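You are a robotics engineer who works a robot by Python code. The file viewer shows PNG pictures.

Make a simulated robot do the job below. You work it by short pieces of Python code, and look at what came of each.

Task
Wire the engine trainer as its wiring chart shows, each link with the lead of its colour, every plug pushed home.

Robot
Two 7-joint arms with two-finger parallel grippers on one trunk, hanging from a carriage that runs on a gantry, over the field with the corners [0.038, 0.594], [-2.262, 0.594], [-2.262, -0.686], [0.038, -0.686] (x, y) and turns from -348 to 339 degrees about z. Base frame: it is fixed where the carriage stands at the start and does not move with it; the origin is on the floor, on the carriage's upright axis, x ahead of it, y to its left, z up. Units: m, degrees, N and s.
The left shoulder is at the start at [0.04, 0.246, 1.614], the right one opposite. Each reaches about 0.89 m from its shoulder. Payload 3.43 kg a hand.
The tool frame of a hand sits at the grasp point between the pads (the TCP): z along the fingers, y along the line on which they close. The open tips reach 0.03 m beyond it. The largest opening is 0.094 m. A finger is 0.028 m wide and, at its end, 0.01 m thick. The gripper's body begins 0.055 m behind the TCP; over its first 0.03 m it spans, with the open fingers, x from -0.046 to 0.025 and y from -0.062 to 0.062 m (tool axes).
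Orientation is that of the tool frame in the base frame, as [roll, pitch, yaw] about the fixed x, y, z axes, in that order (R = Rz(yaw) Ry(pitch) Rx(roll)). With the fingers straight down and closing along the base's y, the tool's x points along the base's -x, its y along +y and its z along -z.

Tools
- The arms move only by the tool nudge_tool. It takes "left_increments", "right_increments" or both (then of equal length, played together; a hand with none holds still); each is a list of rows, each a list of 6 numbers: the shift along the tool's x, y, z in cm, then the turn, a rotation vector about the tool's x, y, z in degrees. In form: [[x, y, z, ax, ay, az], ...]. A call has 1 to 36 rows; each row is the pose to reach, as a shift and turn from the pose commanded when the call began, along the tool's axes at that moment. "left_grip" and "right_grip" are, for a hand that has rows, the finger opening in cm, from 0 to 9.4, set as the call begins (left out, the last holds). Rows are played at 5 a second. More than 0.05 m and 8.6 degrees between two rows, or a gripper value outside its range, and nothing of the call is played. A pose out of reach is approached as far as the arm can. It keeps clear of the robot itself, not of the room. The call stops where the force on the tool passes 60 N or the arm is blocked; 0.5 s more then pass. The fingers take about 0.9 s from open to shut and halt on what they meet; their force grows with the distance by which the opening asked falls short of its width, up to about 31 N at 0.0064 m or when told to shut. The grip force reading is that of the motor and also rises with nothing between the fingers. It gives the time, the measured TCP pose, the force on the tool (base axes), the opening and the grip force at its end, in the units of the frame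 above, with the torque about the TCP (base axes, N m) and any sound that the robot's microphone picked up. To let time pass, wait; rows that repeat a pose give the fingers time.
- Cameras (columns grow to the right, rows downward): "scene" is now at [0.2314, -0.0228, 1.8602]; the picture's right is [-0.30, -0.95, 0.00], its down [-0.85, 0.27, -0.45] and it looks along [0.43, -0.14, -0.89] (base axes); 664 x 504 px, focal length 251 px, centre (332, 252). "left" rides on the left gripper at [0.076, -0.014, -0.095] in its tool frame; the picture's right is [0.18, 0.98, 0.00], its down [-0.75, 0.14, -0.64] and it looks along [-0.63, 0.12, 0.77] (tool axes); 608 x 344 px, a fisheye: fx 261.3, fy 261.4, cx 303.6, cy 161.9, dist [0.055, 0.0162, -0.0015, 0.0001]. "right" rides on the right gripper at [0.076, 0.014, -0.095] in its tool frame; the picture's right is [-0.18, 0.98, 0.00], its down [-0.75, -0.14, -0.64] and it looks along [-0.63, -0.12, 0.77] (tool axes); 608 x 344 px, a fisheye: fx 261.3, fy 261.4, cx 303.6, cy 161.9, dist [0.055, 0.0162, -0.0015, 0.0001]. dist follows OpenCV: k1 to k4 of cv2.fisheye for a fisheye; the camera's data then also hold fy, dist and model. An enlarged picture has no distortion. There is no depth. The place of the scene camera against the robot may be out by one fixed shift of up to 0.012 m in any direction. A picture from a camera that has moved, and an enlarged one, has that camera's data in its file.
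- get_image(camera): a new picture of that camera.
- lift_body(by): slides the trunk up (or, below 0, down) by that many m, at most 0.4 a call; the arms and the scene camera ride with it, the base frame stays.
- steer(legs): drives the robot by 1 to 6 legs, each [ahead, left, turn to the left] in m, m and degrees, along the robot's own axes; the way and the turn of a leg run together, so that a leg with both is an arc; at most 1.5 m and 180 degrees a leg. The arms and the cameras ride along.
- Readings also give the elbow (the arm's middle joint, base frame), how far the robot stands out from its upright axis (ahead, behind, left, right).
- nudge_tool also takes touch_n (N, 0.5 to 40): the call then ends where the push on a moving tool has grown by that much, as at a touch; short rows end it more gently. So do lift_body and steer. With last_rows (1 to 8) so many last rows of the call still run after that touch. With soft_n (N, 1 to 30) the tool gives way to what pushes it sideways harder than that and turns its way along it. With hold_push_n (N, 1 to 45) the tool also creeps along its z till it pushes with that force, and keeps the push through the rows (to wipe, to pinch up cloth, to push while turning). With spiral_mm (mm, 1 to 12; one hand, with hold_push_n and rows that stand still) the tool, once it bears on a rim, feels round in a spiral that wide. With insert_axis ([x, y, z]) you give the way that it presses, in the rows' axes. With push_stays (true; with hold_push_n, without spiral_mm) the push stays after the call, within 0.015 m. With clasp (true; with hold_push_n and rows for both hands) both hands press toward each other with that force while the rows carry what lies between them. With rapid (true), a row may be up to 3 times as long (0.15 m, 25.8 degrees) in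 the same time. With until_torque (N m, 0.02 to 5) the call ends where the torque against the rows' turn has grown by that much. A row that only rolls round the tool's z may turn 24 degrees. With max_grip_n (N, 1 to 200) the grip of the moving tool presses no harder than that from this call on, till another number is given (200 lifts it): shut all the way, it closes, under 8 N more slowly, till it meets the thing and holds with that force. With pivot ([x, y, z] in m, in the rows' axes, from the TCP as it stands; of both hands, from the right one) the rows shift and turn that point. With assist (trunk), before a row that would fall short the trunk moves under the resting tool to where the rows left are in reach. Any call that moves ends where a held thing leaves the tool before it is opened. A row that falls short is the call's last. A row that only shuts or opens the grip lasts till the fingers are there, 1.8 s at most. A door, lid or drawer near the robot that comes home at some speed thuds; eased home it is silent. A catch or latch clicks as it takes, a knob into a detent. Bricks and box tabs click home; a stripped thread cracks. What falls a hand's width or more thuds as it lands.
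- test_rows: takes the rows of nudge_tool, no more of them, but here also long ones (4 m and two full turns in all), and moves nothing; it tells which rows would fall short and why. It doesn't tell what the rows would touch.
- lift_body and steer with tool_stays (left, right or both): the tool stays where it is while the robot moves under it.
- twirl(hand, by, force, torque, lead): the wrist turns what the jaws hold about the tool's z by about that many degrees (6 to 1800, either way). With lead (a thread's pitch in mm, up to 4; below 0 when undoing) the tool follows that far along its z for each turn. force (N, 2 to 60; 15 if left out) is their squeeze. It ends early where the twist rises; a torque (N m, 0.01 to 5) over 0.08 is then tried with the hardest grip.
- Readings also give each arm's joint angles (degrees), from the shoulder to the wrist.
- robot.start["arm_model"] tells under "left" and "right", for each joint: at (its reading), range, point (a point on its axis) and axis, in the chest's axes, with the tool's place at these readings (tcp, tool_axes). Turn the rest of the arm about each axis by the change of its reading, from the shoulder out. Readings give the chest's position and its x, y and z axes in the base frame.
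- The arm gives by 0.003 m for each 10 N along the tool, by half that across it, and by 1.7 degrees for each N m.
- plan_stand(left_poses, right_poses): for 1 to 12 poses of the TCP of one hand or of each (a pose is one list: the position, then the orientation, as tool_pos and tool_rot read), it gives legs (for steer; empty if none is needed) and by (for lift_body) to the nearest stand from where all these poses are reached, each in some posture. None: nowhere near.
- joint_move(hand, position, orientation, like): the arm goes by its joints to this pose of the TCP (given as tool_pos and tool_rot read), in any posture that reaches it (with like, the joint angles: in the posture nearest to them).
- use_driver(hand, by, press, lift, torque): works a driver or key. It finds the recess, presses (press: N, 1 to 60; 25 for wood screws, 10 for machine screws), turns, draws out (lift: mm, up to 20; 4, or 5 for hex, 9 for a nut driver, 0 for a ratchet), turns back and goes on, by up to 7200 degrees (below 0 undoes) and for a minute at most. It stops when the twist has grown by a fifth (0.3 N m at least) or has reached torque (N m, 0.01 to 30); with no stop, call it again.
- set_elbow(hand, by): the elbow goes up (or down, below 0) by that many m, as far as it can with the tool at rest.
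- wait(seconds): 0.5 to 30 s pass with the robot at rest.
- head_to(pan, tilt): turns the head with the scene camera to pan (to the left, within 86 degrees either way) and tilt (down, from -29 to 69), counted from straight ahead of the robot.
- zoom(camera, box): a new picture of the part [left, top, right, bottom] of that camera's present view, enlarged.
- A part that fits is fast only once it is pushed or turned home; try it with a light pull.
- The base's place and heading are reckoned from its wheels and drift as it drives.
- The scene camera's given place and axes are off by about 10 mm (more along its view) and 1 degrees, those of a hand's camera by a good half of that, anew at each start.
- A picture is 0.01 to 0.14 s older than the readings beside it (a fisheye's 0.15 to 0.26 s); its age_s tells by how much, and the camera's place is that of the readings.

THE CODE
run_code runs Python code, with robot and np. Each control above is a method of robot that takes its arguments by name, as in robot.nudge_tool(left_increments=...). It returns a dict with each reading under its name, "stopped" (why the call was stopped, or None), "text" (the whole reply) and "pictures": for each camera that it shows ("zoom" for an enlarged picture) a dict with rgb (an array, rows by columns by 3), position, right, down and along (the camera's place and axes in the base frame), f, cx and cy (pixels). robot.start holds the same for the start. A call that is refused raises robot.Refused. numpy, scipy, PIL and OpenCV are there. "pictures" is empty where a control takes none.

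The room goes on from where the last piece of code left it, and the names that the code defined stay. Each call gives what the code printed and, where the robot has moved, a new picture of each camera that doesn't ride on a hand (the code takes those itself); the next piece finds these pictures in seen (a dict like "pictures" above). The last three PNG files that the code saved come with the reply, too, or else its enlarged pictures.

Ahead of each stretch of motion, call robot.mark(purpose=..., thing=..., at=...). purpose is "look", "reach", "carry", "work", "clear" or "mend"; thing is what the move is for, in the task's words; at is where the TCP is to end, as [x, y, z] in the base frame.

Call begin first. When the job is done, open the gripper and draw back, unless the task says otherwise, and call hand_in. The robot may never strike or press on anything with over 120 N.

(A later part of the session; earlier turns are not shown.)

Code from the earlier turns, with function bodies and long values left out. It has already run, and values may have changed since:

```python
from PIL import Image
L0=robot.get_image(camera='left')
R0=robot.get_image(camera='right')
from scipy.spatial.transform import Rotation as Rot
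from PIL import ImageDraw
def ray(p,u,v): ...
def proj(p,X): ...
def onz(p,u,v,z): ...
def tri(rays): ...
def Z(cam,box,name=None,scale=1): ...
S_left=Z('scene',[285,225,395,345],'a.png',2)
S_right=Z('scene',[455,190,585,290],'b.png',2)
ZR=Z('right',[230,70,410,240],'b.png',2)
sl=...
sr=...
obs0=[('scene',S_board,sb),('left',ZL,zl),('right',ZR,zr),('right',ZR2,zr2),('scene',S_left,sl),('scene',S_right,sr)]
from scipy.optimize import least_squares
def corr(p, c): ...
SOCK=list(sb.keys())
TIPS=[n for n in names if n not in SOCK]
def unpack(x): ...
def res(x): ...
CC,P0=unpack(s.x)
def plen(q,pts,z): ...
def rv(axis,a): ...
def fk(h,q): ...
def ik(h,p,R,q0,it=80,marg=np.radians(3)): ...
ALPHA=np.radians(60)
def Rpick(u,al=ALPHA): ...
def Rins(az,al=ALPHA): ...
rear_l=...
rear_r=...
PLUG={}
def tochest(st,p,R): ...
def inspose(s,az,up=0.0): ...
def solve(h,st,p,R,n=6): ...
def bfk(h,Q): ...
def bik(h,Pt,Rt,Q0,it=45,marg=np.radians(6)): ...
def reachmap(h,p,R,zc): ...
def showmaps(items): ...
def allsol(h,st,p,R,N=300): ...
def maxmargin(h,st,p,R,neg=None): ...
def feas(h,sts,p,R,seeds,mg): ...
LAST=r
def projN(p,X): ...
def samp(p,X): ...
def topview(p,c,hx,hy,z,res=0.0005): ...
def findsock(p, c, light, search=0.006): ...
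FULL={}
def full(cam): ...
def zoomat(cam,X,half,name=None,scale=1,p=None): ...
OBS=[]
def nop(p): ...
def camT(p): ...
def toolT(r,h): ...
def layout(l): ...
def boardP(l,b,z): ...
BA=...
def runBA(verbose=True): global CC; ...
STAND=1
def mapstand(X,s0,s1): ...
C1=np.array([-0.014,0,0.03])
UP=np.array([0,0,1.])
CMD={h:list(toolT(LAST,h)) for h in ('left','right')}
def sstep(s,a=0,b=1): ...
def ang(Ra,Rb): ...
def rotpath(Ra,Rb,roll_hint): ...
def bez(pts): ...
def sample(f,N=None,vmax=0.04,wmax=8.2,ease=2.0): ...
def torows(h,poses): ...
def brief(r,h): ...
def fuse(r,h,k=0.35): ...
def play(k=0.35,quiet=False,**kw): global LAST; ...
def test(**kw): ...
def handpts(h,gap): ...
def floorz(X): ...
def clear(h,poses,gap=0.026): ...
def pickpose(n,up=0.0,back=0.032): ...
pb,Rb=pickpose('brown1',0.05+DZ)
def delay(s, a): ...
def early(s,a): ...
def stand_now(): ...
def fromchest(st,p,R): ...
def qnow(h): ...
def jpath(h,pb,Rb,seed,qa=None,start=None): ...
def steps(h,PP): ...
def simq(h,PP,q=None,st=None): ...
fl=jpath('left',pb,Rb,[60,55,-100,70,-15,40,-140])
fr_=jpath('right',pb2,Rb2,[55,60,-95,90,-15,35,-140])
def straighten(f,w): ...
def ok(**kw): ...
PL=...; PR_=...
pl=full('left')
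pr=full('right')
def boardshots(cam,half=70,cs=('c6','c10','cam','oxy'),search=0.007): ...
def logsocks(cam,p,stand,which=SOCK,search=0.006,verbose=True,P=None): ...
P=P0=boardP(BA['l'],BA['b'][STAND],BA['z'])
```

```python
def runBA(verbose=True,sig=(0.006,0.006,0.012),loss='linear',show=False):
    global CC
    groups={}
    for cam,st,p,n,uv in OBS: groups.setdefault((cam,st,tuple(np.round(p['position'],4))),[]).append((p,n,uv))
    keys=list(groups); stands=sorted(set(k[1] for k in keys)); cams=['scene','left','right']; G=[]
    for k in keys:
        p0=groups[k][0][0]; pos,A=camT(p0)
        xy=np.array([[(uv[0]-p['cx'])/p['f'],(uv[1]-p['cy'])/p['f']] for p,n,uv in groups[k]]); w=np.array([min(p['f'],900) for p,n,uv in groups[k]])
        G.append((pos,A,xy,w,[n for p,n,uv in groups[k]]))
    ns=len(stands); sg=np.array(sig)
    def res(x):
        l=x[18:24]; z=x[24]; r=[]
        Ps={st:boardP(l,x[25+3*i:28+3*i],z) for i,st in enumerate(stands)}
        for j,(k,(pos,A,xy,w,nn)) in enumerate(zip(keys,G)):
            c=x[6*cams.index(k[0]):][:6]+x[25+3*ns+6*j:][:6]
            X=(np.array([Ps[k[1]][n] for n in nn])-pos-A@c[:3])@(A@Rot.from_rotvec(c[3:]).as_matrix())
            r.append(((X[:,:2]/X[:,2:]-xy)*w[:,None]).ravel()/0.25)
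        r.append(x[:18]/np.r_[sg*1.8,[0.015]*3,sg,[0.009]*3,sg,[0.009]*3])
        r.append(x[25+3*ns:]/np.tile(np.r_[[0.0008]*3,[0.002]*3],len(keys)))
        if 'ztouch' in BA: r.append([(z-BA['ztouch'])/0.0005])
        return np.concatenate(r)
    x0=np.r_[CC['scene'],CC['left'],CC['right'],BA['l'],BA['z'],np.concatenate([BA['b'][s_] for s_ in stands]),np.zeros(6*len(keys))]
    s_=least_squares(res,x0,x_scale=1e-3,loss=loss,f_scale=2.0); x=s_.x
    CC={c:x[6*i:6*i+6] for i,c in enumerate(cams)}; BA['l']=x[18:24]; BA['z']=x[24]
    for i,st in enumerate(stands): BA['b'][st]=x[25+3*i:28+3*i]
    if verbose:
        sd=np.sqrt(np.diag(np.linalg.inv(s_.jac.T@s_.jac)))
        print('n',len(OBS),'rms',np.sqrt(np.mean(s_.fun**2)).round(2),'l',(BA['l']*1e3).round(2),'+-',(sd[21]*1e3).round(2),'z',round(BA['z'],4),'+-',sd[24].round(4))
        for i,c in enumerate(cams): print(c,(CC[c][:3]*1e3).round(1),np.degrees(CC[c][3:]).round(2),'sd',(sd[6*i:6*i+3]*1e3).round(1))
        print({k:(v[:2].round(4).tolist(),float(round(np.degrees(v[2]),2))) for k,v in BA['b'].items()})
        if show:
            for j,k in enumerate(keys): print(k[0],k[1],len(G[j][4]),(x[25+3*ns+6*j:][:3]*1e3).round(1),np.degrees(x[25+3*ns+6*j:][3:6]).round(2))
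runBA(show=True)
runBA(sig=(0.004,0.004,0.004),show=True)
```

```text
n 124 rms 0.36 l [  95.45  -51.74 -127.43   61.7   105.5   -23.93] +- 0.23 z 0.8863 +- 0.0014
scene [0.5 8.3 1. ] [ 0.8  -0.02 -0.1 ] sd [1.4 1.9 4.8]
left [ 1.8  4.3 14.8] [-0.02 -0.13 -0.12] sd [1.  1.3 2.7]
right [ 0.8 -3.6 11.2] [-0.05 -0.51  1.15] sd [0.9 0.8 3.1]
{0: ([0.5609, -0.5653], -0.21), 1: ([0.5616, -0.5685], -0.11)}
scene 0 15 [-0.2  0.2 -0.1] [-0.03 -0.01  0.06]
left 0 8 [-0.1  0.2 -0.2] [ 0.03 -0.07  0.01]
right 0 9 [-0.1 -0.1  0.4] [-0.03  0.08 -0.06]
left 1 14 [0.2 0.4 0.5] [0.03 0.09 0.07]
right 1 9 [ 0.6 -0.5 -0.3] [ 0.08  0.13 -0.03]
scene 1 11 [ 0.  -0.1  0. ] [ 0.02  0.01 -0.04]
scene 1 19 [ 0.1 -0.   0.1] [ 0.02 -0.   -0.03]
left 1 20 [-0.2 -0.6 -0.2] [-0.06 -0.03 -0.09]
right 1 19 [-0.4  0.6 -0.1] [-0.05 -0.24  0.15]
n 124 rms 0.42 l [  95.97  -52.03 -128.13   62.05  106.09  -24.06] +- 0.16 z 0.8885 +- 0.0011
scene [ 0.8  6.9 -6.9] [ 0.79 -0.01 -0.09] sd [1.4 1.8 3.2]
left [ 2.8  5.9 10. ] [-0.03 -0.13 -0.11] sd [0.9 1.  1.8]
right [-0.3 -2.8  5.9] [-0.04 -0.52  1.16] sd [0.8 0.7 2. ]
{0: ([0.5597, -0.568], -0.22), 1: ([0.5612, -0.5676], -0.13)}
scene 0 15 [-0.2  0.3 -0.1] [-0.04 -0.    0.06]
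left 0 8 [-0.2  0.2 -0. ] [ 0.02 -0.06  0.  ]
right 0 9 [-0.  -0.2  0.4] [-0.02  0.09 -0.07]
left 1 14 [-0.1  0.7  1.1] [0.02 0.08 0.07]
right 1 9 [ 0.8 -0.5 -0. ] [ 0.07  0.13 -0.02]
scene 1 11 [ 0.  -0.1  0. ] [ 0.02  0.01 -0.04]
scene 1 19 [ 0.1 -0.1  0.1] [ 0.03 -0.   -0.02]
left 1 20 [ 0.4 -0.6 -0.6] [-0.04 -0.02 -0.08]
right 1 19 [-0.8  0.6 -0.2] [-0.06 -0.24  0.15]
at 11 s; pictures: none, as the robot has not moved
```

```python
import inspect
LFIX=np.array([0.096,-0.052,-0.128,0.062,0.106,-0.024])
def runBA(verbose=True,sig=(0.005,0.005,0.008),loss='soft_l1',show=False):
    global CC,P,P0
    groups={}
    for cam,st,p,n,uv in OBS: groups.setdefault((cam,st,tuple(np.round(p['position'],4))),[]).append((p,n,uv))
    keys=list(groups); stands=sorted(set(k[1] for k in keys)); cams=['scene','left','right']; G=[]
    for k in keys:
        p0=groups[k][0][0]; pos,A=camT(p0)
        xy=np.array([[(uv[0]-p['cx'])/p['f'],(uv[1]-p['cy'])/p['f']] for p,n,uv in groups[k]]); w=np.array([min(p['f'],900) for p,n,uv in groups[k]])
        G.append((pos,A,xy,w,[n for p,n,uv in groups[k]]))
    ns=len(stands); sg=np.array(sig); o=19+3*ns
    def res(x):
        z=x[18]; r=[]
        Ps={st:boardP(LFIX,x[19+3*i:22+3*i],z) for i,st in enumerate(stands)}
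        for j,(k,(pos,A,xy,w,nn)) in enumerate(zip(keys,G)):
            c=x[6*cams.index(k[0]):][:6]+x[o+6*j:][:6]
            X=(np.array([Ps[k[1]][n] for n in nn])-pos-A@c[:3])@(A@Rot.from_rotvec(c[3:]).as_matrix())
            r.append(((X[:,:2]/X[:,2:]-xy)*w[:,None]).ravel()/0.25)
        r.append(x[:18]/np.r_[sg*1.8,[0.015]*3,sg,[0.009]*3,sg,[0.009]*3])
        r.append(x[o:]/np.tile(np.r_[[0.0008]*3,[0.002]*3],len(keys)))
        if 'ztouch' in BA: r.append([(z-BA['ztouch'])/0.0005])
        return np.concatenate(r)
    x0=np.r_[CC['scene'],CC['left'],CC['right'],BA['z'],np.concatenate([BA['b'][s_] for s_ in stands]),np.zeros(6*len(keys))]
    s_=least_squares(res,x0,x_scale=1e-3,loss=loss,f_scale=3.0); x=s_.x
    CC={c:x[6*i:6*i+6] for i,c in enumerate(cams)}; BA['l']=LFIX; BA['z']=x[18]
    for i,st in enumerate(stands): BA['b'][st]=x[19+3*i:22+3*i]
    P=P0=boardP(LFIX,BA['b'][STAND],BA['z'])
    if verbose:
        sd=np.sqrt(np.diag(np.linalg.inv(s_.jac.T@s_.jac)))
        print('n',len(OBS),'rms',np.sqrt(np.mean(s_.fun**2)).round(2),'z',round(BA['z'],4),'+-',sd[18].round(4))
        for i,c in enumerate(cams): print(c,(CC[c][:3]*1e3).round(1),np.degrees(CC[c][3:]).round(2),'sd',(sd[6*i:6*i+3]*1e3).round(1))
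        print({k:(v[:2].round(4).tolist(),float(round(np.degrees(v[2]),2))) for k,v in BA['b'].items()})
        if show:
            for j,k in enumerate(keys): print(k[0],k[1],len(G[j][4]),(x[o+6*j:][:3]*1e3).round(1),np.degrees(x[o+6*j:][3:6]).round(2))
runBA()
zs=[]
for n in TIPS:
    rs=[ray(corr(p,CC[c]),d[n][0]/2,d[n][1]/2) for c,p,d in obs0 if n in d]
    if len(rs)>1: X,e=tri(rs); zs.append(X[2]); print(n,X.round(4),np.round(e,4))
zt=float(np.median(zs)); print('zt',zt)
ql=corr(S_left,CC['scene']); qr=corr(S_right,CC['scene'])
for q_,dd,tt in((ql,rear_l,sl),(qr,rear_r,sr)):
    for n,uv in dd.items():
        r_=onz(q_,uv[0]/2,uv[1]/2,zt); t_=onz(q_,tt[n][0]/2,tt[n][1]/2,zt); u=t_-r_
        PLUG[n]=(mapstand(t_,0,1),u/np.linalg.norm(u))
q=corr(ZR,CC['right'])
X=[onz(q,u/2,v/2,zt) for u,v in [(340,272),(394,260),(485,244),(526,235)]]; print('stations',[round(np.linalg.norm(a-X[0]),4) for a in X])
print(PLUG['brown1'],CMD['left'][0],pickpose('brown1',0.05)[0])
```

```text
n 124 rms 0.4 z 0.8877 +- 0.0011
scene [ 1.1  7.7 -5.2] [ 0.82 -0.04 -0.1 ] sd [1.3 1.7 1.3]
left [ 2.5  5.6 11.2] [-0.06 -0.12 -0.12] sd [0.9 0.7 1.3]
right [-0.1 -3.   7.3] [-0.05 -0.49  1.15] sd [0.7 0.7 1.2]
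{0: ([0.5604, -0.5676], -0.2), 1: ([0.5616, -0.5678], -0.12)}
black1 [ 0.6414 -0.262   0.8509] [0.0009 0.0008 0.0003]
black2 [ 0.6834 -0.2564  0.8505] [0.0009 0.0011 0.0004]
blue1 [ 0.7422 -0.2268  0.8519] [0.0005 0.0005]
blue2 [ 0.7797 -0.2398  0.8523] [0.0004 0.0004]
brown1 [ 0.5441 -0.2076  0.8522] [0.0007 0.0002 0.0005]
brown2 [ 0.5895 -0.2168  0.8518] [0.0004 0.0002 0.0002]
orange1 [ 0.3642 -0.9217  0.8525] [0.0019 0.0019]
orange2 [ 0.4039 -0.9304  0.8524] [0.0019 0.0019]
red1 [ 0.7497 -0.9     0.8503] [0.0011 0.0011]
white1 [ 0.3872 -0.2459  0.8525] [0.0002 0.0002 0.0001]
white2 [ 0.4274 -0.2456  0.852 ] [0.0002 0.0001 0.0001]
yellow1 [ 0.4603 -0.2764  0.8518] [0.0004 0.0003 0.0001]
yellow2 [ 0.5007 -0.2771  0.8517] [0.0007 0.0003 0.0004]
zt 0.8518537385437612
stations [np.float64(0.0), np.float64(0.0153), np.float64(0.0406), np.float64(0.0519)]
(array([ 0.54530862, -0.20817834,  0.85185374]), array([-0.28322496, -0.9590535 ,  0.        ])) [ 0.54140321 -0.17048173  1.20701518] [ 0.55974764 -0.15928506  0.92247809]
at 11 s; pictures: none, as the robot has not moved
```

```python
robot.mark(purpose='reach',thing='brown lead, first plug',at=[0.541,-0.170,0.922])
r=robot.lift_body(by=-0.285); LAST=r
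for h in CMD: CMD[h][0]=CMD[h][0]+np.array([0,0,-0.285]); print((toolT(r,h)[0]-CMD[h][0]).round(4)); fuse(r,h,0.5)
brief(r,'left')
zb1=zoomat('left',PLUG['brown1'][0]-0.025*PLUG['brown1'][1],55,'a.png',1.5)
Image.fromarray(FULL['left']['rgb']).save('b.png')
```

```text
[-0.0011 -0.0001  0.0016]
[-0.001  -0.0022 -0.0001]
t 14.7 stop None left pos [0.5403, -0.1706, 0.9236] F [-0.5, -0.7, 0.3] gap 0.0282 0.1 q [80, 75, -127, 79, -22, 63, -155] chest z 1.3317
at 15 s; pictures: scene, a.png, b.png
```

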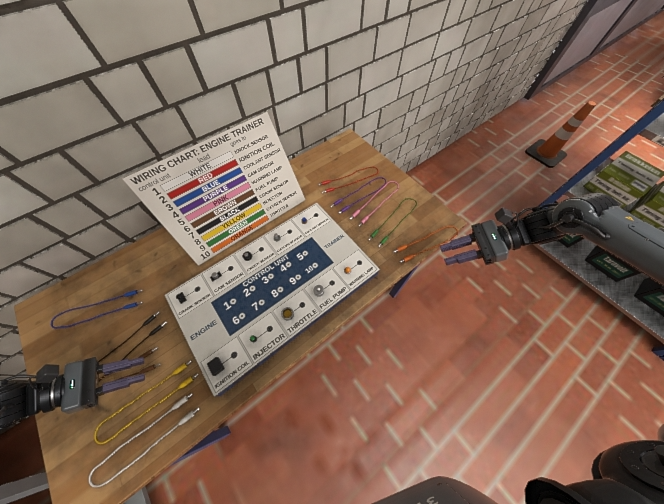

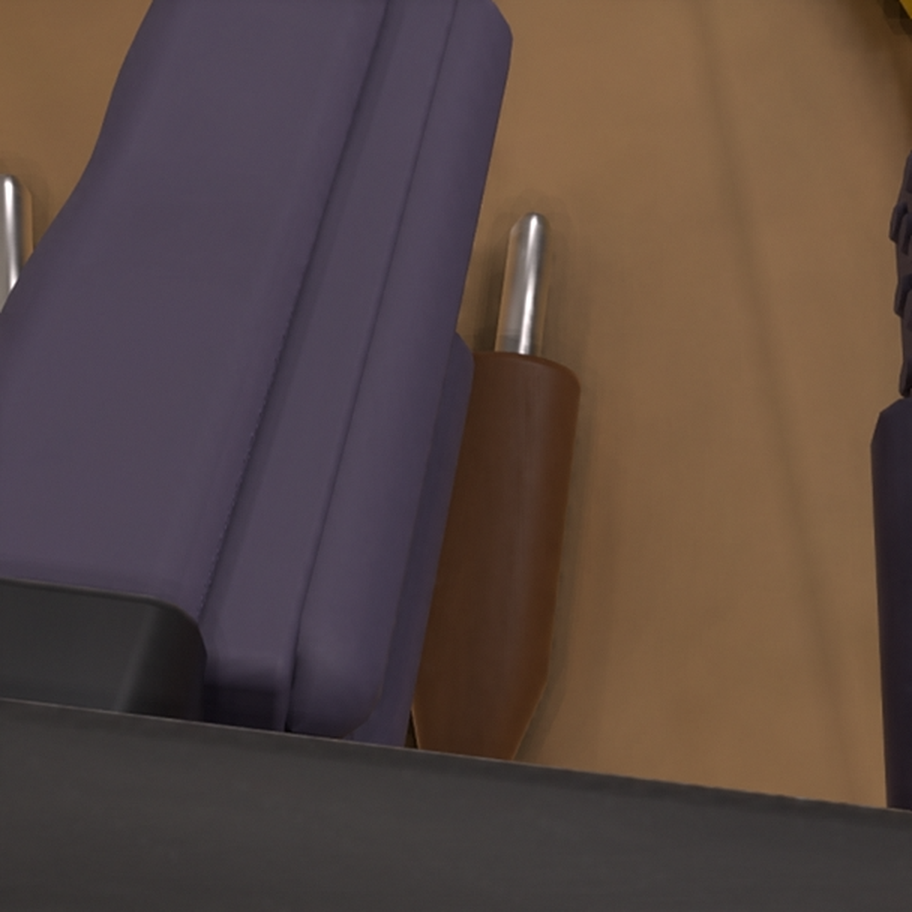

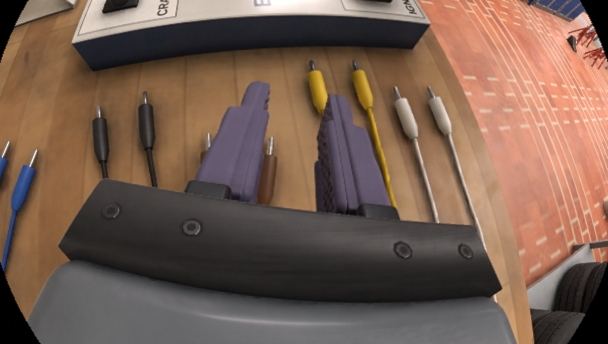

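```python
CT={'left':[],'right':[]}
def logCT(h,p,r=None):
    p_,R_=toolT(r or LAST,h); pc,Rc=camT(p); CT[h].append((R_.T@(pc-p_),R_.T@Rc))
logCT('left',L0['pictures']['left'],robot.start); logCT('right',R0['pictures']['right'],robot.start)
logCT('left',FULL['left']); logCT('right',full('right'))
def nomCT(h):
    sy=-1 if h=='left' else 1
    pos=(np.sum([a for a,b in CT[h]],0)+8*np.array([0.076,sy*0.014,-0.095]))/(len(CT[h])+8)
    return pos,Rot.from_matrix([b for a,b in CT[h]]).mean().as_matrix()
def intool(h,p):
    pos,A=nomCT(h); q=dict(p); q['position']=pos; q['right'],q['down'],q['along']=A.T
    return corr(q,CC[h])
print([a.round(4) for a,b in CT['left']],[a.round(4) for a,b in CT['right']])
def draw(p,pts,name=None,scale=1.5,lines=(),im=None):
    im=im or Image.fromarray(p['rgb']).resize((int(p['rgb'].shape[1]*scale),int(p['rgb'].shape[0]*scale)),Image.LANCZOS); d=ImageDraw.Draw(im)
    for X in pts:
        u,v=proj(p,X)*scale; d.ellipse([u-2,v-2,u+2,v+2],fill=(0,255,0))
    for Ls in lines: d.line([tuple(proj(p,X)*scale) for X in Ls],fill=(255,255,0))
    if name: im.save(name)
    return im
zf=Z('left',[225,60,385,220]); qt=intool('left',zf); g=0.0141
lines=[[np.array([0.014,s*g,-0.03]),np.array([0.014,s*g,0.03]),np.array([-0.014,s*g,0.03]),np.array([-0.014,s*g,-0.03])] for s in(-1,1)]+[[np.array([0.014,s*g,0.03]),np.array([0.014,s*(g+0.01),0.03])] for s in(-1,1)]
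draw(qt,[], 'a.png',1.8,lines)
q=corr(zb1,CC['left']); print(onz(q,535/1.5,212/1.5,zt),PLUG['brown1'][0])
```

```text
[array([ 0.0781, -0.014 , -0.0947]), array([ 0.0751, -0.0145, -0.0954])] [array([ 0.076 ,  0.0131, -0.0962]), array([ 0.076 ,  0.0152, -0.0938])]
[ 0.54332259 -0.20661201  0.85185374] [ 0.54530862 -0.20817834  0.85185374]
at 15 s; pictures: a.png
```

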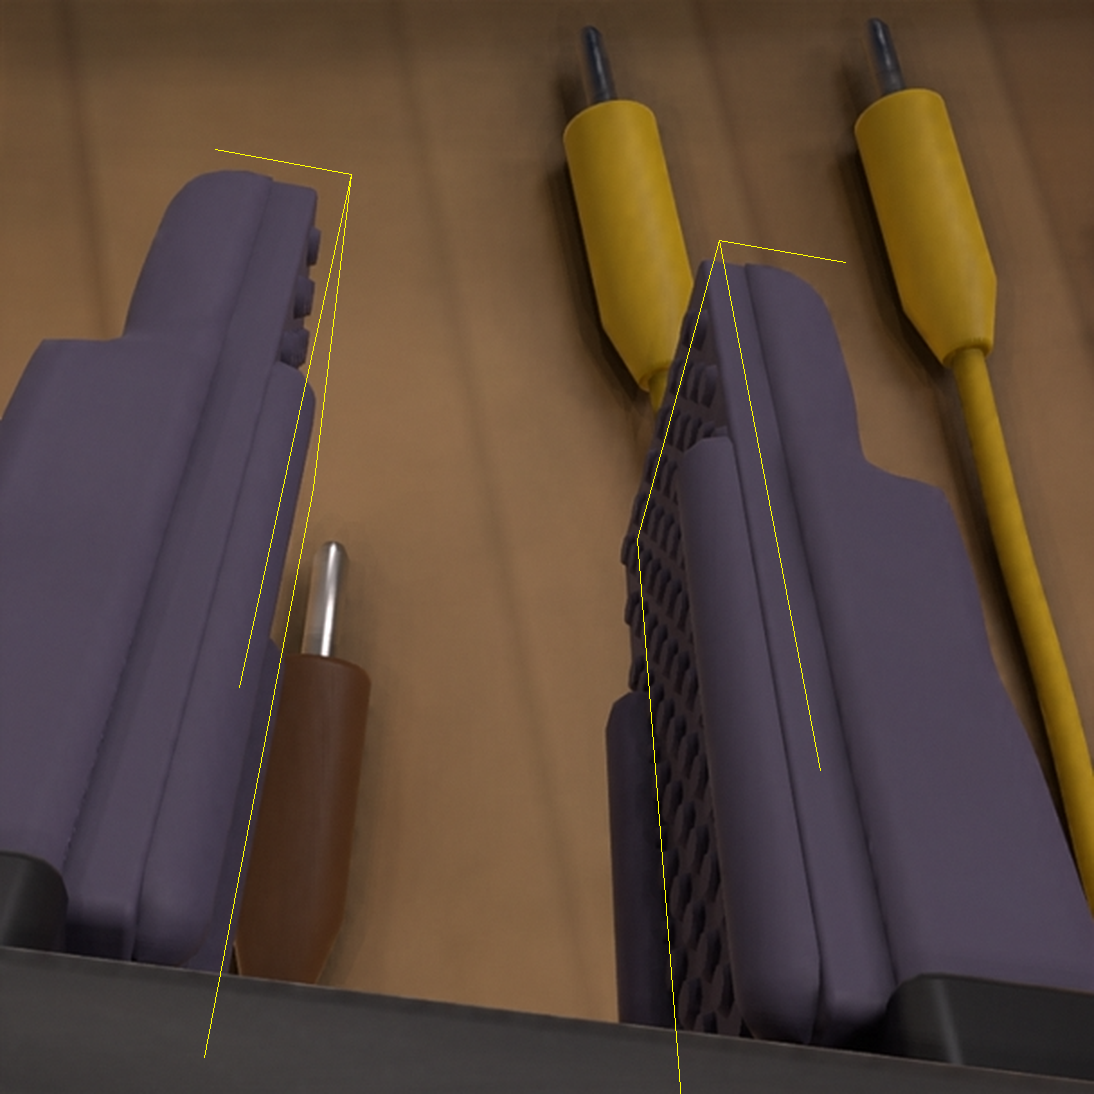

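```python
zfr=Z('right',[215,80,375,240],'a.png',1.8)
def crop(p,c,h,s): return Image.fromarray(p['rgb']).crop((c[0]-h,c[1]-h,c[0]+h,c[1]+h)).resize((2*h*s,2*h*s),Image.BICUBIC)
a=L0['pictures']['left'];b=R0['pictures']['right']
im=Image.new('RGB',(1200,300))
for i,(p,c) in enumerate([(a,(205,78)),(a,(390,108)),(b,(214,130)),(b,(394,94))]): im.paste(crop(p,c,15,10),(300*i,0))
im.save('b.png')
```

```text
at 15 s; pictures: a.png, b.png
```

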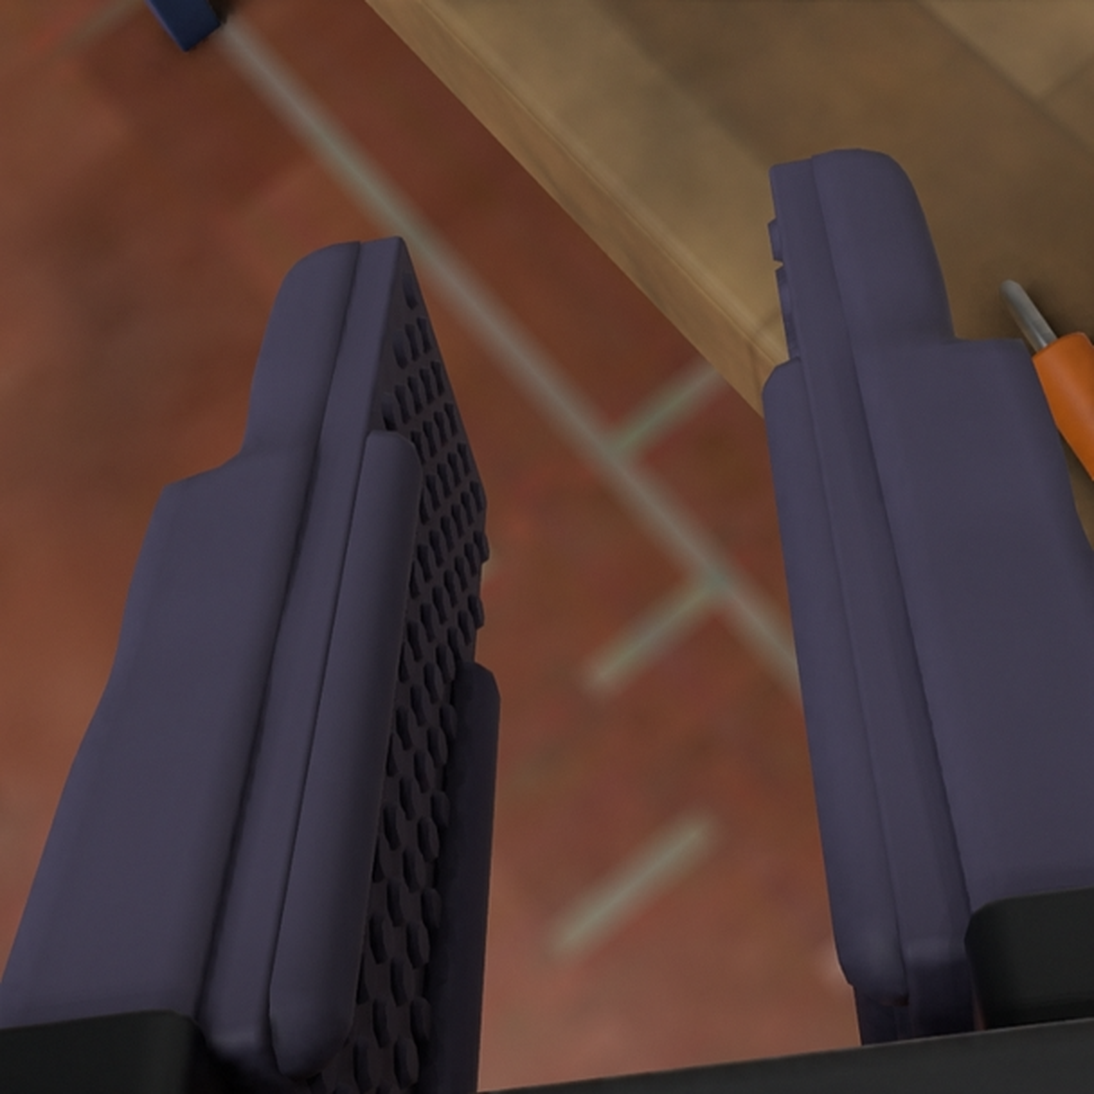

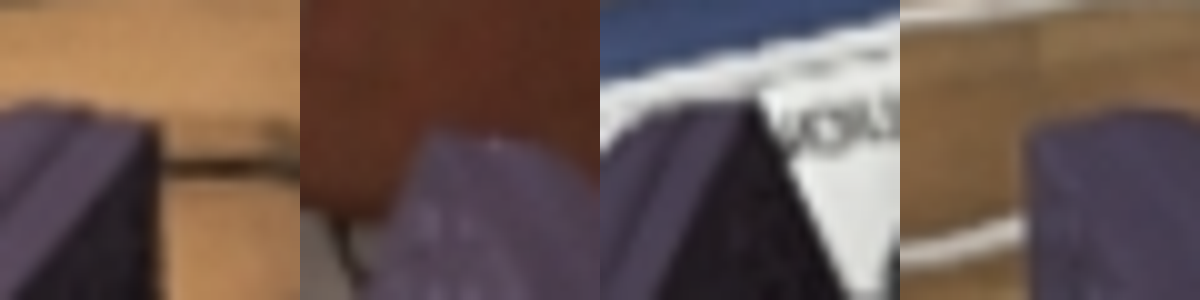

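```python
FOBS=[('left',nop(L0['pictures']['left']),-1,0.0938,(206.0,75.2),0.6),('left',nop(L0['pictures']['left']),1,0.0938,(387.7,105.7),0.6),
('right',nop(R0['pictures']['right']),-1,0.0938,(214.3,124.8),0.6),('right',nop(R0['pictures']['right']),1,0.0938,(392.0,91.8),0.6),
('left',nop(zf),-1,0.028,(318/1.8,189/1.8),1.2),('left',nop(zf),1,0.028,(703/1.8,261/1.8),1.2),
('right',nop(zfr),-1,0.028,(401/1.8,237/1.8),1.2),('right',nop(zfr),1,0.028,(771/1.8,166/1.8),1.2)]
BA['fc']=np.array([0.013,0.0005,0.03])
def runBA(verbose=True,sig=(0.005,0.005,0.008),loss='soft_l1',show=False):
    global CC,P,P0
    groups={}
    for cam,st,p,n,uv in OBS: groups.setdefault((cam,st,tuple(np.round(p['position'],4))),[]).append((p,n,uv))
    keys=list(groups); stands=sorted(set(k[1] for k in keys)); cams=['scene','left','right']; G=[]
    for k in keys:
        p0=groups[k][0][0]; pos,A=camT(p0)
        xy=np.array([[(uv[0]-p['cx'])/p['f'],(uv[1]-p['cy'])/p['f']] for p,n,uv in groups[k]]); w=np.array([min(p['f'],900) for p,n,uv in groups[k]])
        G.append((pos,A,xy,w,[n for p,n,uv in groups[k]]))
    ns=len(stands); sg=np.array(sig); o=22+3*ns; NC={h:nomCT(h) for h in CT}
    FR=[]
    for h,p,sgn,gap,uv,sd_ in FOBS:
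        q=dict(p); q['right'],q['down'],q['along']=np.eye(3); d=ray(q,*uv)[1]; FR.append((h,sgn,gap,d[:2]/d[2],p['f']/sd_))
    def res(x):
        z=x[18]; r=[]
        Ps={st:boardP(LFIX,x[22+3*i:25+3*i],z) for i,st in enumerate(stands)}
        for j,(k,(pos,A,xy,w,nn)) in enumerate(zip(keys,G)):
            c=x[6*cams.index(k[0]):][:6]+x[o+6*j:][:6]
            X=(np.array([Ps[k[1]][n] for n in nn])-pos-A@c[:3])@(A@Rot.from_rotvec(c[3:]).as_matrix())
            r.append(((X[:,:2]/X[:,2:]-xy)*w[:,None]).ravel()/0.25)
        for h,sgn,gap,xy,w in FR:
            c=x[6*cams.index(h):][:6]; pos,A=NC[h]
            X=(np.array([x[19],sgn*(gap/2+x[20]),x[21]])-pos-A@c[:3])@(A@Rot.from_rotvec(c[3:]).as_matrix()); r.append((X[:2]/X[2]-xy)*w)
        r.append((x[19:22]-[0.013,0.0005,0.03])/[0.0015,0.001,0.001])
        r.append(x[:18]/np.r_[sg*1.8,[0.015]*3,sg,[0.009]*3,sg,[0.009]*3])
        r.append(x[o:]/np.tile(np.r_[[0.0008]*3,[0.002]*3],len(keys)))
        if 'ztouch' in BA: r.append([(z-BA['ztouch'])/0.0005])
        return np.concatenate(r)
    x0=np.r_[CC['scene'],CC['left'],CC['right'],BA['z'],BA['fc'],np.concatenate([BA['b'][s_] for s_ in stands]),np.zeros(6*len(keys))]
    s_=least_squares(res,x0,x_scale=1e-3,loss=loss,f_scale=3.0); x=s_.x
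    CC={c:x[6*i:6*i+6] for i,c in enumerate(cams)}; BA['l']=LFIX; BA['z']=x[18]; BA['fc']=x[19:22]
    for i,st in enumerate(stands): BA['b'][st]=x[22+3*i:25+3*i]
    P=P0=boardP(LFIX,BA['b'][STAND],BA['z'])
    if verbose:
        sd=np.sqrt(np.diag(np.linalg.inv(s_.jac.T@s_.jac)))
        print('n',len(OBS),'rms',np.sqrt(np.mean(s_.fun**2)).round(2),'z',round(BA['z'],4),'+-',sd[18].round(4),'corner',(BA['fc']*1e3).round(1))
        for i,c in enumerate(cams): print(c,(CC[c][:3]*1e3).round(1),np.degrees(CC[c][3:]).round(2),'sd',(sd[6*i:6*i+3]*1e3).round(1))
        print({k:(v[:2].round(4).tolist(),float(round(np.degrees(v[2]),2))) for k,v in BA['b'].items()})
        if show:
            for j,k in enumerate(keys): print(k[0],k[1],len(G[j][4]),(x[o+6*j:][:3]*1e3).round(1),np.degrees(x[o+6*j:][3:6]).round(2))
boardshots('scene',55)
runBA(show=True)
zs=[]
for n in TIPS:
    rs=[ray(corr(p,CC[c]),d[n][0]/2,d[n][1]/2) for c,p,d in obs0 if n in d]
    if len(rs)>1: X,e=tri(rs); zs.append(X[2])
zt=float(np.median(zs)); print('zt',zt)
# plug outline model
PD=dict(pin=0.0153,rp=0.002,cyl=0.0406,rb=0.0065,end=0.052,re=0.0033)
def outline(q,t,u,upto=0.052):
    # 3D silhouette points and outward 3D offsets
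    v=t-0.02*u-q['position']; v/=np.linalg.norm(v); s=np.cross(u,v); s/=np.linalg.norm(s); n=np.cross(s,u); n*=-np.sign(n@v)
    pts=[];lab=[]
    for sg in(-1,1):
        for a in np.linspace(0.003,0.0115,5): pts.append((t-a*u+sg*s*PD['rp'],sg*s)); lab.append('pin')
        for a in np.linspace(PD['pin']+0.002,min(upto,PD['cyl']-0.001),12): pts.append((t-a*u+sg*s*PD['rb'],sg*s)); lab.append('body')
        for a in np.linspace(PD['cyl']+0.002,PD['end']-0.002,4):
            if a<upto: pts.append((t-a*u+sg*s*np.interp(a,[PD['cyl'],PD['end']],[PD['rb'],PD['re']]),sg*s)); lab.append('taper')
    w=np.cross(s,v); w*=np.sign(w@u)
    for a in np.radians([-50,-25,0,25,50]): d=np.cos(a)*w+np.sin(a)*s; pts.append((t-PD['rp']*u+PD['rp']*d,d)); lab.append('tip')
    for a in np.radians([-60,-45,-30,-15,0,15,30,45,60]): pts.append((t-PD['pin']*u+PD['rb']*(np.cos(a)*n+np.sin(a)*s),u)); lab.append('face')
    return np.array([a for a,b in pts]),np.array([b for a,b in pts]),np.array(lab)
q=corr(zb1,CC['left']); t_=onz(q,535/1.5,212/1.5,zt); print(t_)
draw(q,outline(q,t_,PLUG['brown1'][1])[0],'a.png')
```

```text
scene {'crank': [-0.1, 0.6], 'cam': [-0.2, 0.6], 'c1': [-0.1, 0.7], 'c2': [-0.1, 0.7], 'c3': [-0.1, 0.7], 'c4': [-0.1, 0.6], 'c6': [-0.0, 0.7], 'c7': [-0.0, 0.7], 'c8': [-0.1, 0.8], 'c9': [-0.1, 0.6], 'ign': [-0.0, 0.8], 'inj': [-0.1, 0.7], 'thr': [-0.1, 0.8], 'knock': [-0.3, 0.6], 'oxy': [-0.4, 0.7], 'cool': [-0.4, 0.7], 'c5': [-0.2, 0.7], 'c10': [-0.2, 0.8], 'fuel': [-0.2, 0.8], 'warn': [-0.3, 0.8]}
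n 144 rms 0.41 z 0.8884 +- 0.0008 corner [12.6  0.9 30.5]
scene [ 1.4  8.2 -6.2] [ 0.85 -0.1  -0.18] sd [0.9 1.1 1. ]
left [ 4.1  5.6 10.4] [-0.04 -0.07 -0.2 ] sd [0.2 0.5 0.9]
right [ 0.5 -3.   6.4] [-0.07 -0.43  1.08] sd [0.3 0.5 0.9]
{0: ([0.5608, -0.5663], -0.09), 1: ([0.5611, -0.5668], -0.02)}
scene 0 15 [-0.4  0.3 -0.4] [-0.05 -0.01  0.05]
left 0 8 [-0.4  0.2  0. ] [ 0.02 -0.05 -0.  ]
right 0 9 [-0.1 -0.2  0.4] [-0.02  0.08 -0.07]
left 1 14 [-0.7  0.5  0.9] [0.   0.09 0.08]
right 1 9 [ 0.4 -0.5 -0. ] [ 0.08  0.11 -0.02]
scene 1 11 [ 0.  -0.1  0.1] [ 0.01  0.01 -0.02]
scene 1 19 [ 0.1 -0.   0.1] [ 0.02 -0.   -0.01]
left 1 20 [ 0.  -0.  -0.8] [-0.04 -0.12 -0.09]
right 1 19 [-1.2 -0.1  0. ] [-0.04 -0.35  0.13]
scene 1 20 [ 0.3 -0.1  0.2] [ 0.03  0.   -0.02]
zt 0.8527250512743796
[ 0.54179904 -0.20607885  0.85272505]
at 15 s; pictures: a.png
```

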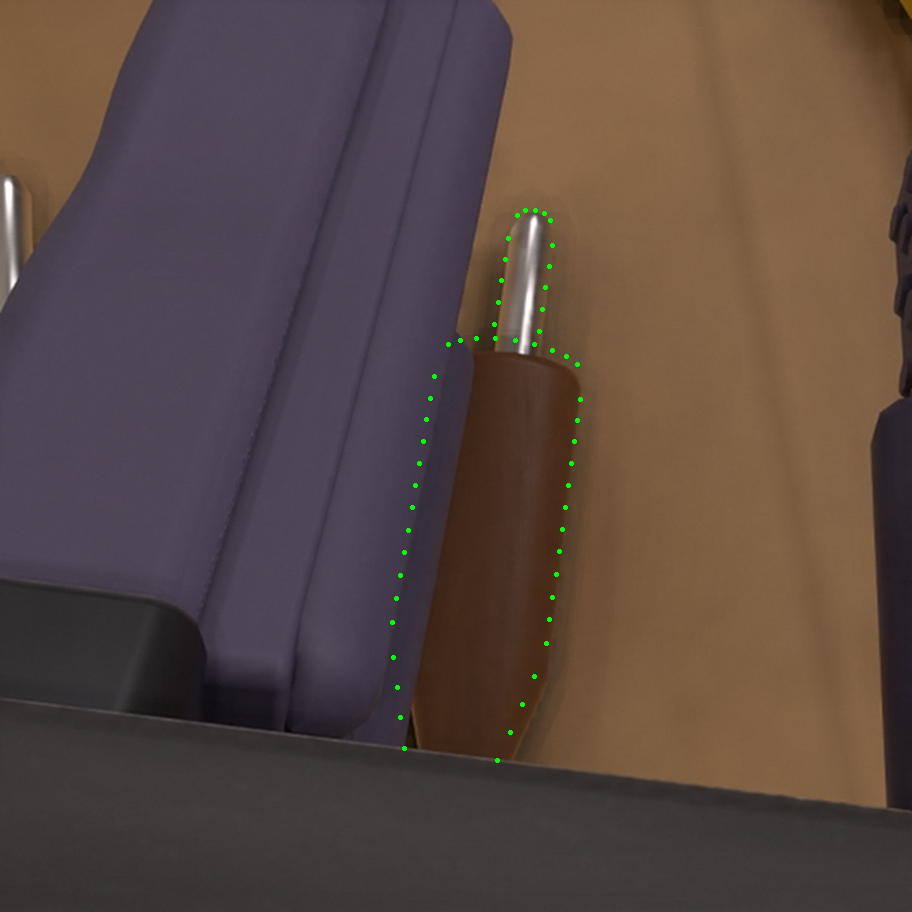

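```python
PD.update(pin=0.016,cyl=0.043,end=0.053,rb=0.0064)
def actual(h):
    return CMD[h][0].copy(),toolT(LAST,h)[1]
def inworld(h,p):
    q=intool(h,p); pw,Rw=actual(h)
    q['position']=pw+Rw@q['position']
    for k in('right','down','along'): q[k]=Rw@q[k]
    return q
def slerp(Ra,Rb,s): return Ra@Rot.from_rotvec(s*Rot.from_matrix(Ra.T@Rb).as_rotvec()).as_matrix()
def descend(h,pg,Rg,slow_from=0.003,below=0.003,step=0.001):
    pa,Ra=CMD[h]; H=pa[2]-pg[2]; hs=[]; z=H
    while z>slow_from+1e-6:
        z=max(slow_from,z-np.clip((z-slow_from)*0.5,0.0015,0.006)); hs.append(z)
    while z>-below: z-=step; hs.append(z)
    out=[]
    for z in hs:
        s=sstep((H-z)/max(H-0.016,1e-3)); p=pa+(pg-pa)*s; p[2]=pg[2]+z; out.append((p,slerp(Ra,Rg,s)))
    return out
q=inworld('left',zb1); t_=onz(q,535/1.5,212/1.5,zt); print(t_)
PLUG['brown1']=(t_,PLUG['brown1'][1])
pg,Rg=pickpose('brown1',0,0.0325); D_=descend('left',pg,Rg,0.004,0.004); print(len(D_),pg,clear('left',D_))
robot.mark(purpose='reach',thing='brown lead, first plug',at=[float(a) for a in pg])
r=play(left=D_,touch_n=2.5)
print('corner z',(CMD['left'][0]+CMD['left'][1]@C1)[2],r['left_torque'])
zg=Z('left',[235,70,365,200],'a.png',1.5)
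```

```text
[ 0.54160018 -0.20706446  0.85272505]
18 [ 0.55618082 -0.15769166  0.87334941] [43, 37, 31, 25, 19, 13, 9, 6, 5, 4, 3, 2, 1, 0, -1, -2, -3, -4]
t 18.2 stop stopped in row 13 (left hand): the force on the tool changed by as much as was asked; the commanded pose now lies on the row's line, as far along as the tool got left pos [0.555, -0.1585, 0.8774] F [1.1, -0.1, -0.1] gap 0.0283 0.1 q [67, 68, -122, 67, -12, 68, -152] chest z 1.3316
  > left joints allow a turn about the tool's z of: [50.0, -360.0]
  > stopped in row 13 (left hand): the force on the tool changed by as much as was asked; the commanded pose now lies on the row's line, as far along as the tool got
  off mm [-1.2 -0.8  8.1] deg 0.18
corner z 0.8503088133222866 [0.02, -0.04, -0.05]
at 18 s; pictures: scene, a.png
```

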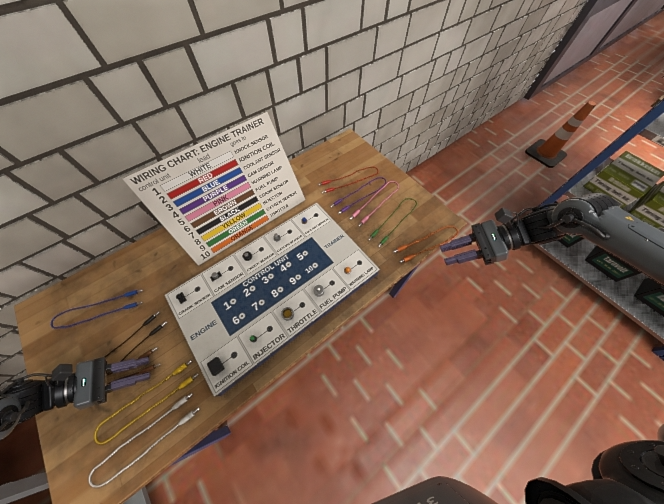

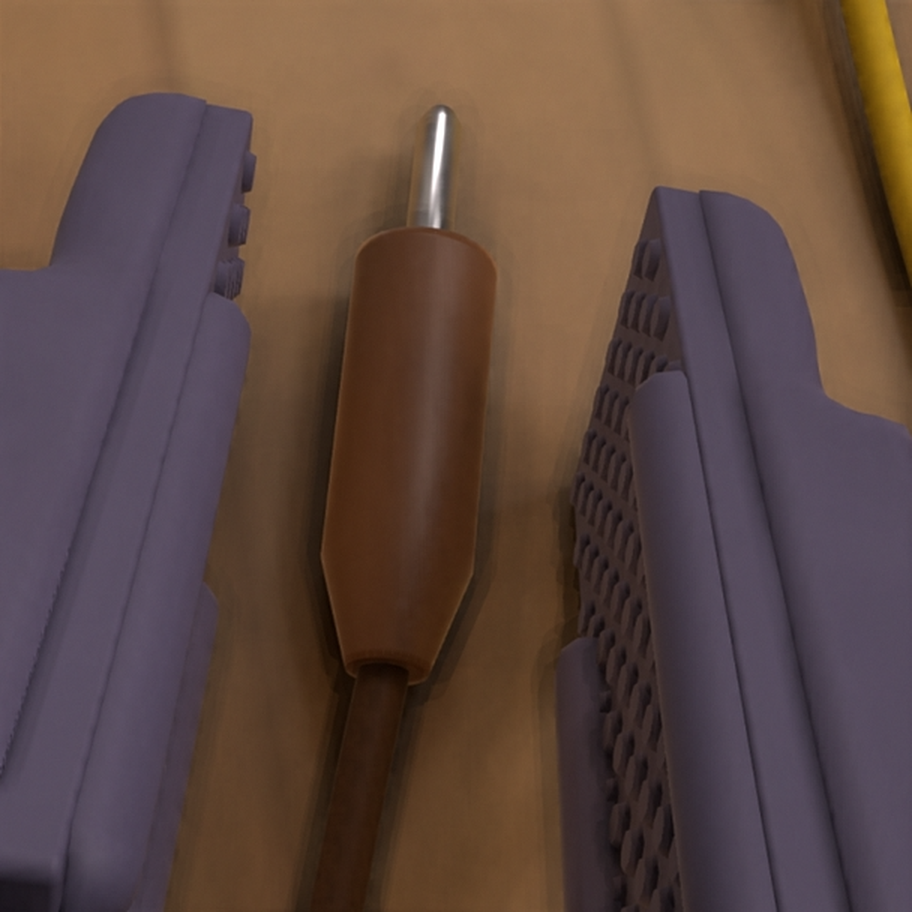

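```python
p_,R_=CMD['left']
r=play(left=[(p_-UP*0.0008*(i+1),R_) for i in range(9)],touch_n=4)
print('corner z',(CMD['left'][0]+CMD['left'][1]@C1)[2],r['left_torque'])
zg2=Z('left',[235,70,365,200])
print(zg['position'],zg2['position'])
Image.fromarray(np.hstack([zg['rgb'],zg2['rgb']])).save('a.png')
```

```text
t 19.3 stop stopped in row 3 (left hand): the force on the tool changed by as much as was asked; the commanded pose now lies on the row's line, as far along as the tool got left pos [0.555, -0.1582, 0.8774] F [0.5, 0.0, -0.3] gap 0.0282 0.0 q [68, 68, -122, 67, -12, 68, -152] chest z 1.3316
  > left joints allow a turn about the tool's z of: [50.0, -360.0]
  > stopped in row 3 (left hand): the force on the tool changed by as much as was asked; the commanded pose now lies on the row's line, as far along as the tool got
  off mm [0.  0.3 7.2] deg 0.2
corner z 0.8502425579972404 [0.02, 0.0, 0.02]
[ 0.5812 -0.1203  0.9898] [ 0.5812 -0.1201  0.9898]
at 19 s; pictures: scene, a.png
```

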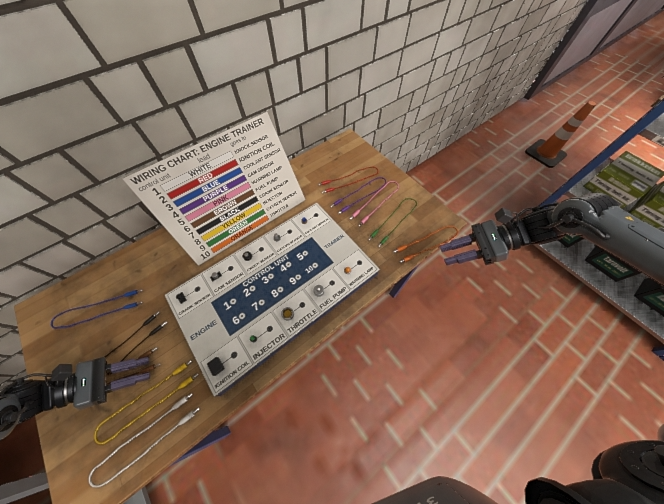

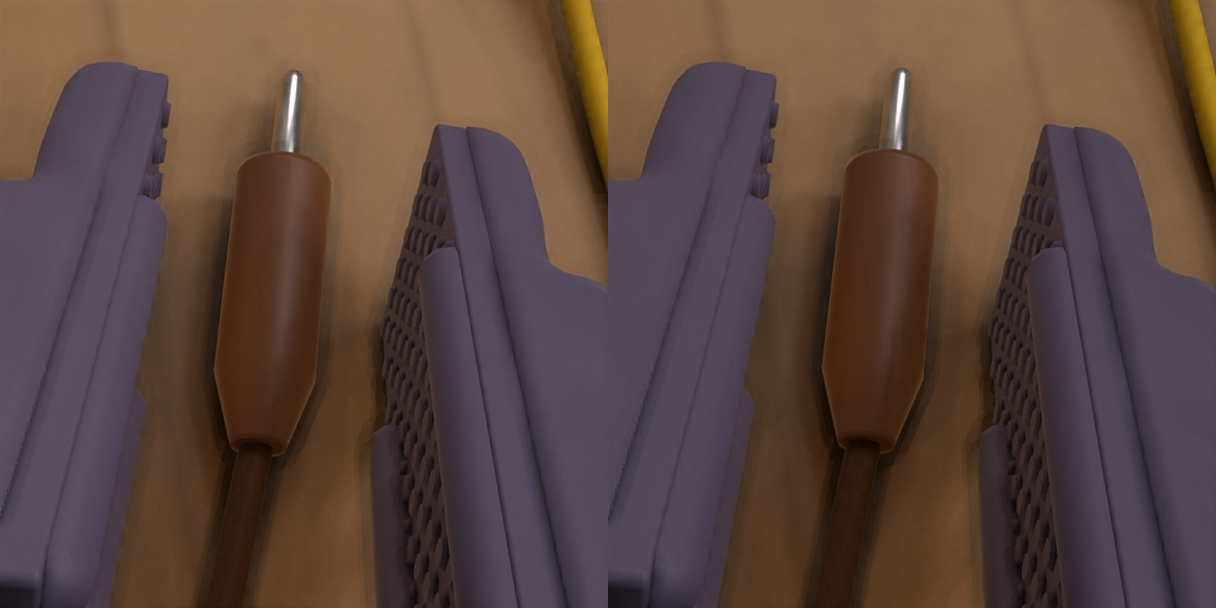

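```python
pf=full('left')
za=zoomat('left',PLUG['black2'][0],45,p=pf); zb_=zoomat('left',PLUG['white2'][0],45,p=pf)
im=Image.new('RGB',(1216,608))
for i,(z_,ns) in enumerate(((za,['black1','black2']),(zb_,['white1','white2','yellow1']))):
    q=corr(z_,CC['left']); im.paste(draw(q,[PLUG[n][0] for n in ns],scale=1),(608*i,0))
im.save('a.png')
zoomat('scene',CMD['left'][0]+np.array([0,0.05,0]),55,'b.png',1.6)
```

```text
at 19 s; pictures: a.png, b.png
```

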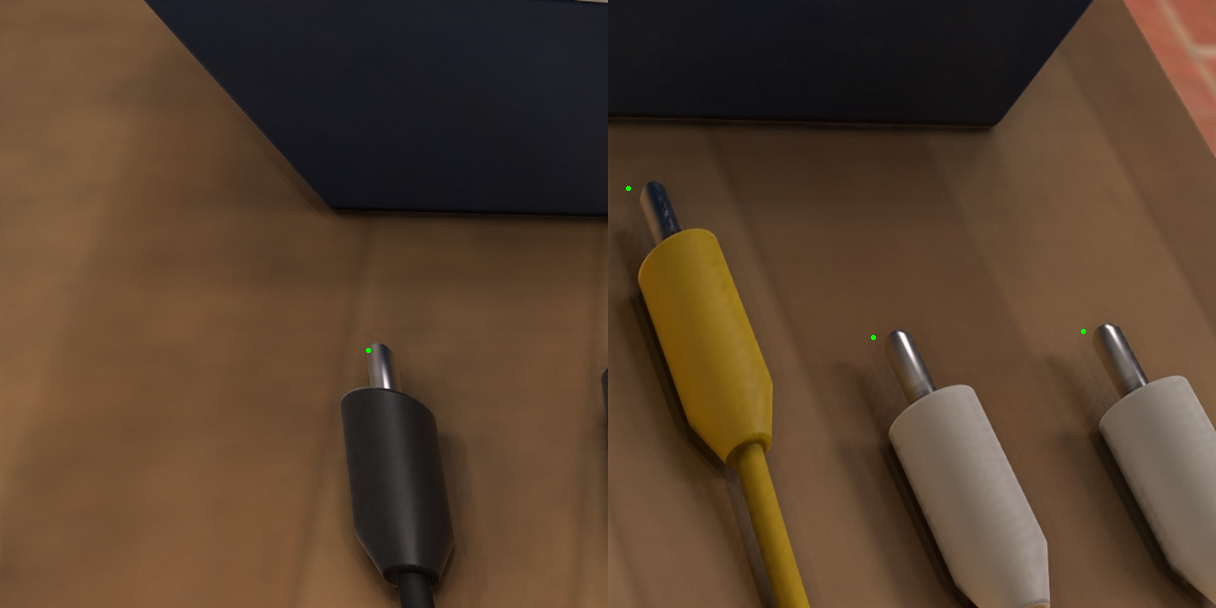

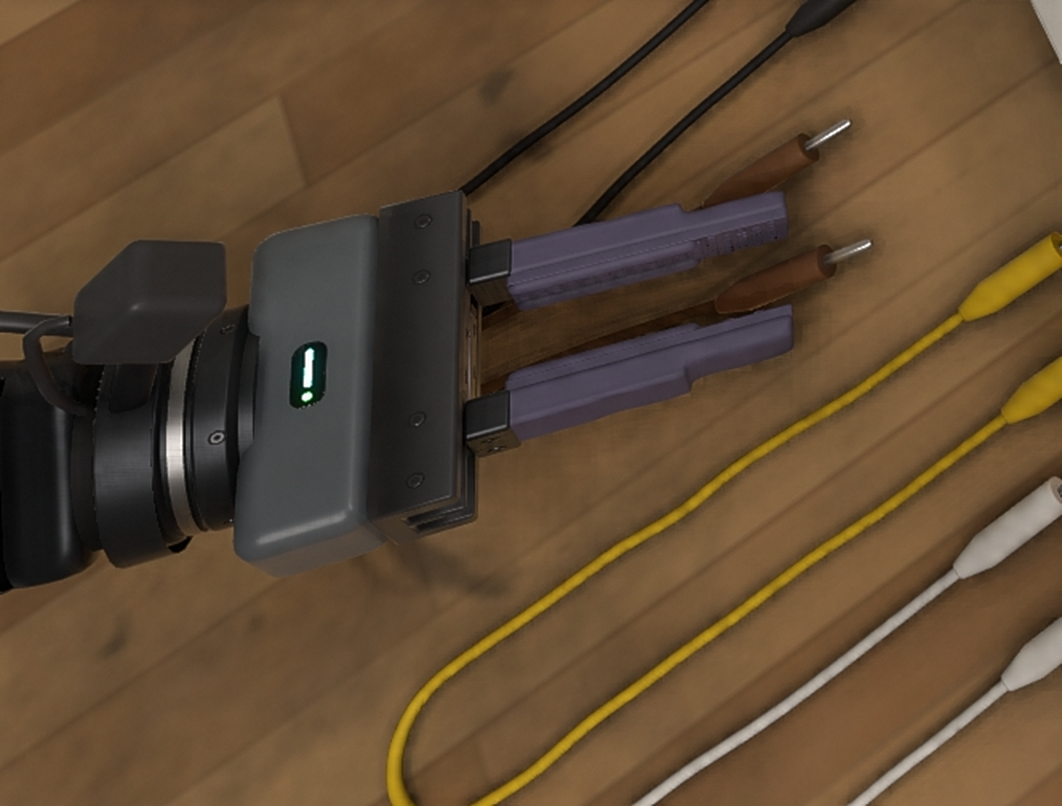

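```python
for q_,dd,tt in((S_left,rear_l,sl),(S_right,rear_r,sr)):
    q_=corr(q_,CC['scene'])
    for n,uv in dd.items():
        r_=onz(q_,uv[0]/2,uv[1]/2,zt); t_=onz(q_,tt[n][0]/2,tt[n][1]/2,zt); u=t_-r_
        if n!='brown1': PLUG[n]=(mapstand(t_,0,1),u/np.linalg.norm(u))
far={}
for n in ['black2','white1','white2','yellow1','brown1']:
    X,e=tri([ray(corr(p,CC[c]),d[n][0]/2,d[n][1]/2) for c,p,d in obs0 if n in d]); far[n]=X
near={'black2':(za,(379,344)),'yellow1':(zb_,(652-608,181)),'white2':(zb_,(897-608,330)),'white1':(zb_,(1106-608,323)),'brown1':(zg2,(903-608,67))}
for z_ in (0.850,0.853,0.856,0.859):
    Xn={n:onz(inworld('left',p),*uv,z_) for n,(p,uv) in near.items()}
    print(z_,[(round(np.linalg.norm(Xn[a]-Xn['black2'])*1e3,1),round(np.linalg.norm(far[a]-far['black2'])*1e3,1)) for a in('white1','white2','yellow1','brown1')],[(1e3*(Xn[a]-far[a])[:2]).round(1).tolist() for a in near])
q=inworld('left',zg2)
for z_ in (0.853,0.857): print(z_,np.linalg.norm(onz(q,(839-608),260,z_)-onz(q,(933-608),272,z_)),np.linalg.norm(onz(q,903-608,67,z_)-onz(q,866-608,447,z_)))
```

```text
0.85 [(np.float64(305.8), np.float64(296.6)), (np.float64(264.3), np.float64(256.5)), (np.float64(231.2), np.float64(224.2)), (np.float64(152.2), np.float64(147.8))] [[0.1, -5.3], [-6.9, -5.8], [-7.7, -4.9], [-9.1, -5.2], [-4.1, -4.0]]
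0.853 [(np.float64(298.7), np.float64(296.6)), (np.float64(258.2), np.float64(256.5)), (np.float64(225.9), np.float64(224.2)), (np.float64(148.7), np.float64(147.8))] [[-2.4, -2.0], [-4.1, -2.0], [-4.1, -1.8], [-4.5, -2.2], [-3.3, -1.8]]
0.856 [(np.float64(291.7), np.float64(296.6)), (np.float64(252.1), np.float64(256.5)), (np.float64(220.6), np.float64(224.2)), (np.float64(145.2), np.float64(147.8))] [[-4.9, 1.3], [-1.3, 1.8], [-0.5, 1.2], [0.0, 0.9], [-2.5, 0.3]]
0.859 [(np.float64(284.6), np.float64(296.6)), (np.float64(246.0), np.float64(256.5)), (np.float64(215.2), np.float64(224.2)), (np.float64(141.7), np.float64(147.8))] [[-7.4, 4.6], [1.6, 5.6], [3.1, 4.3], [4.6, 4.0], [-1.6, 2.5]]
0.853 0.011683795490589372 0.05322602433000049
0.857 0.011315933094184012 0.05155021163052837
at 19 s; pictures: none, as the robot has not moved
```

```python
PD.update(rb=0.006); zt=0.854
robot.mark(purpose='reach',thing='brown lead, first plug',at=[float(a) for a in CMD['left'][0]])
r=play(left=[tuple(CMD['left'])],left_grip=0)
zh=Z('left',[235,70,365,200])
qt=intool('left',zh)
UT=np.array([np.cos(ALPHA),0,np.sin(ALPHA)]); NT=np.array([np.sin(ALPHA),0,-np.cos(ALPHA)])  # plug axis, and 'up' at the pick, in tool axes
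draw(qt,outline(qt,C1+0.0325*UT+0.004*NT,UT)[0],'a.png')
```

```text
t 20.0 stop None left pos [0.555, -0.1581, 0.8774] F [-0.5, -0.7, 0.2] gap 0.0098 30.7 q [68, 68, -122, 67, -12, 68, -152] chest z 1.3316
  > left_mean force: [0.13, 0.03, -0.12]
  > right_mean force: [-0.4, 0.0, -0.03]
  > left joints allow a turn about the tool's z of: [50.0, -360.0]
  off mm [0.  0.1 0. ] deg 0.0
at 20 s; pictures: scene, a.png
```

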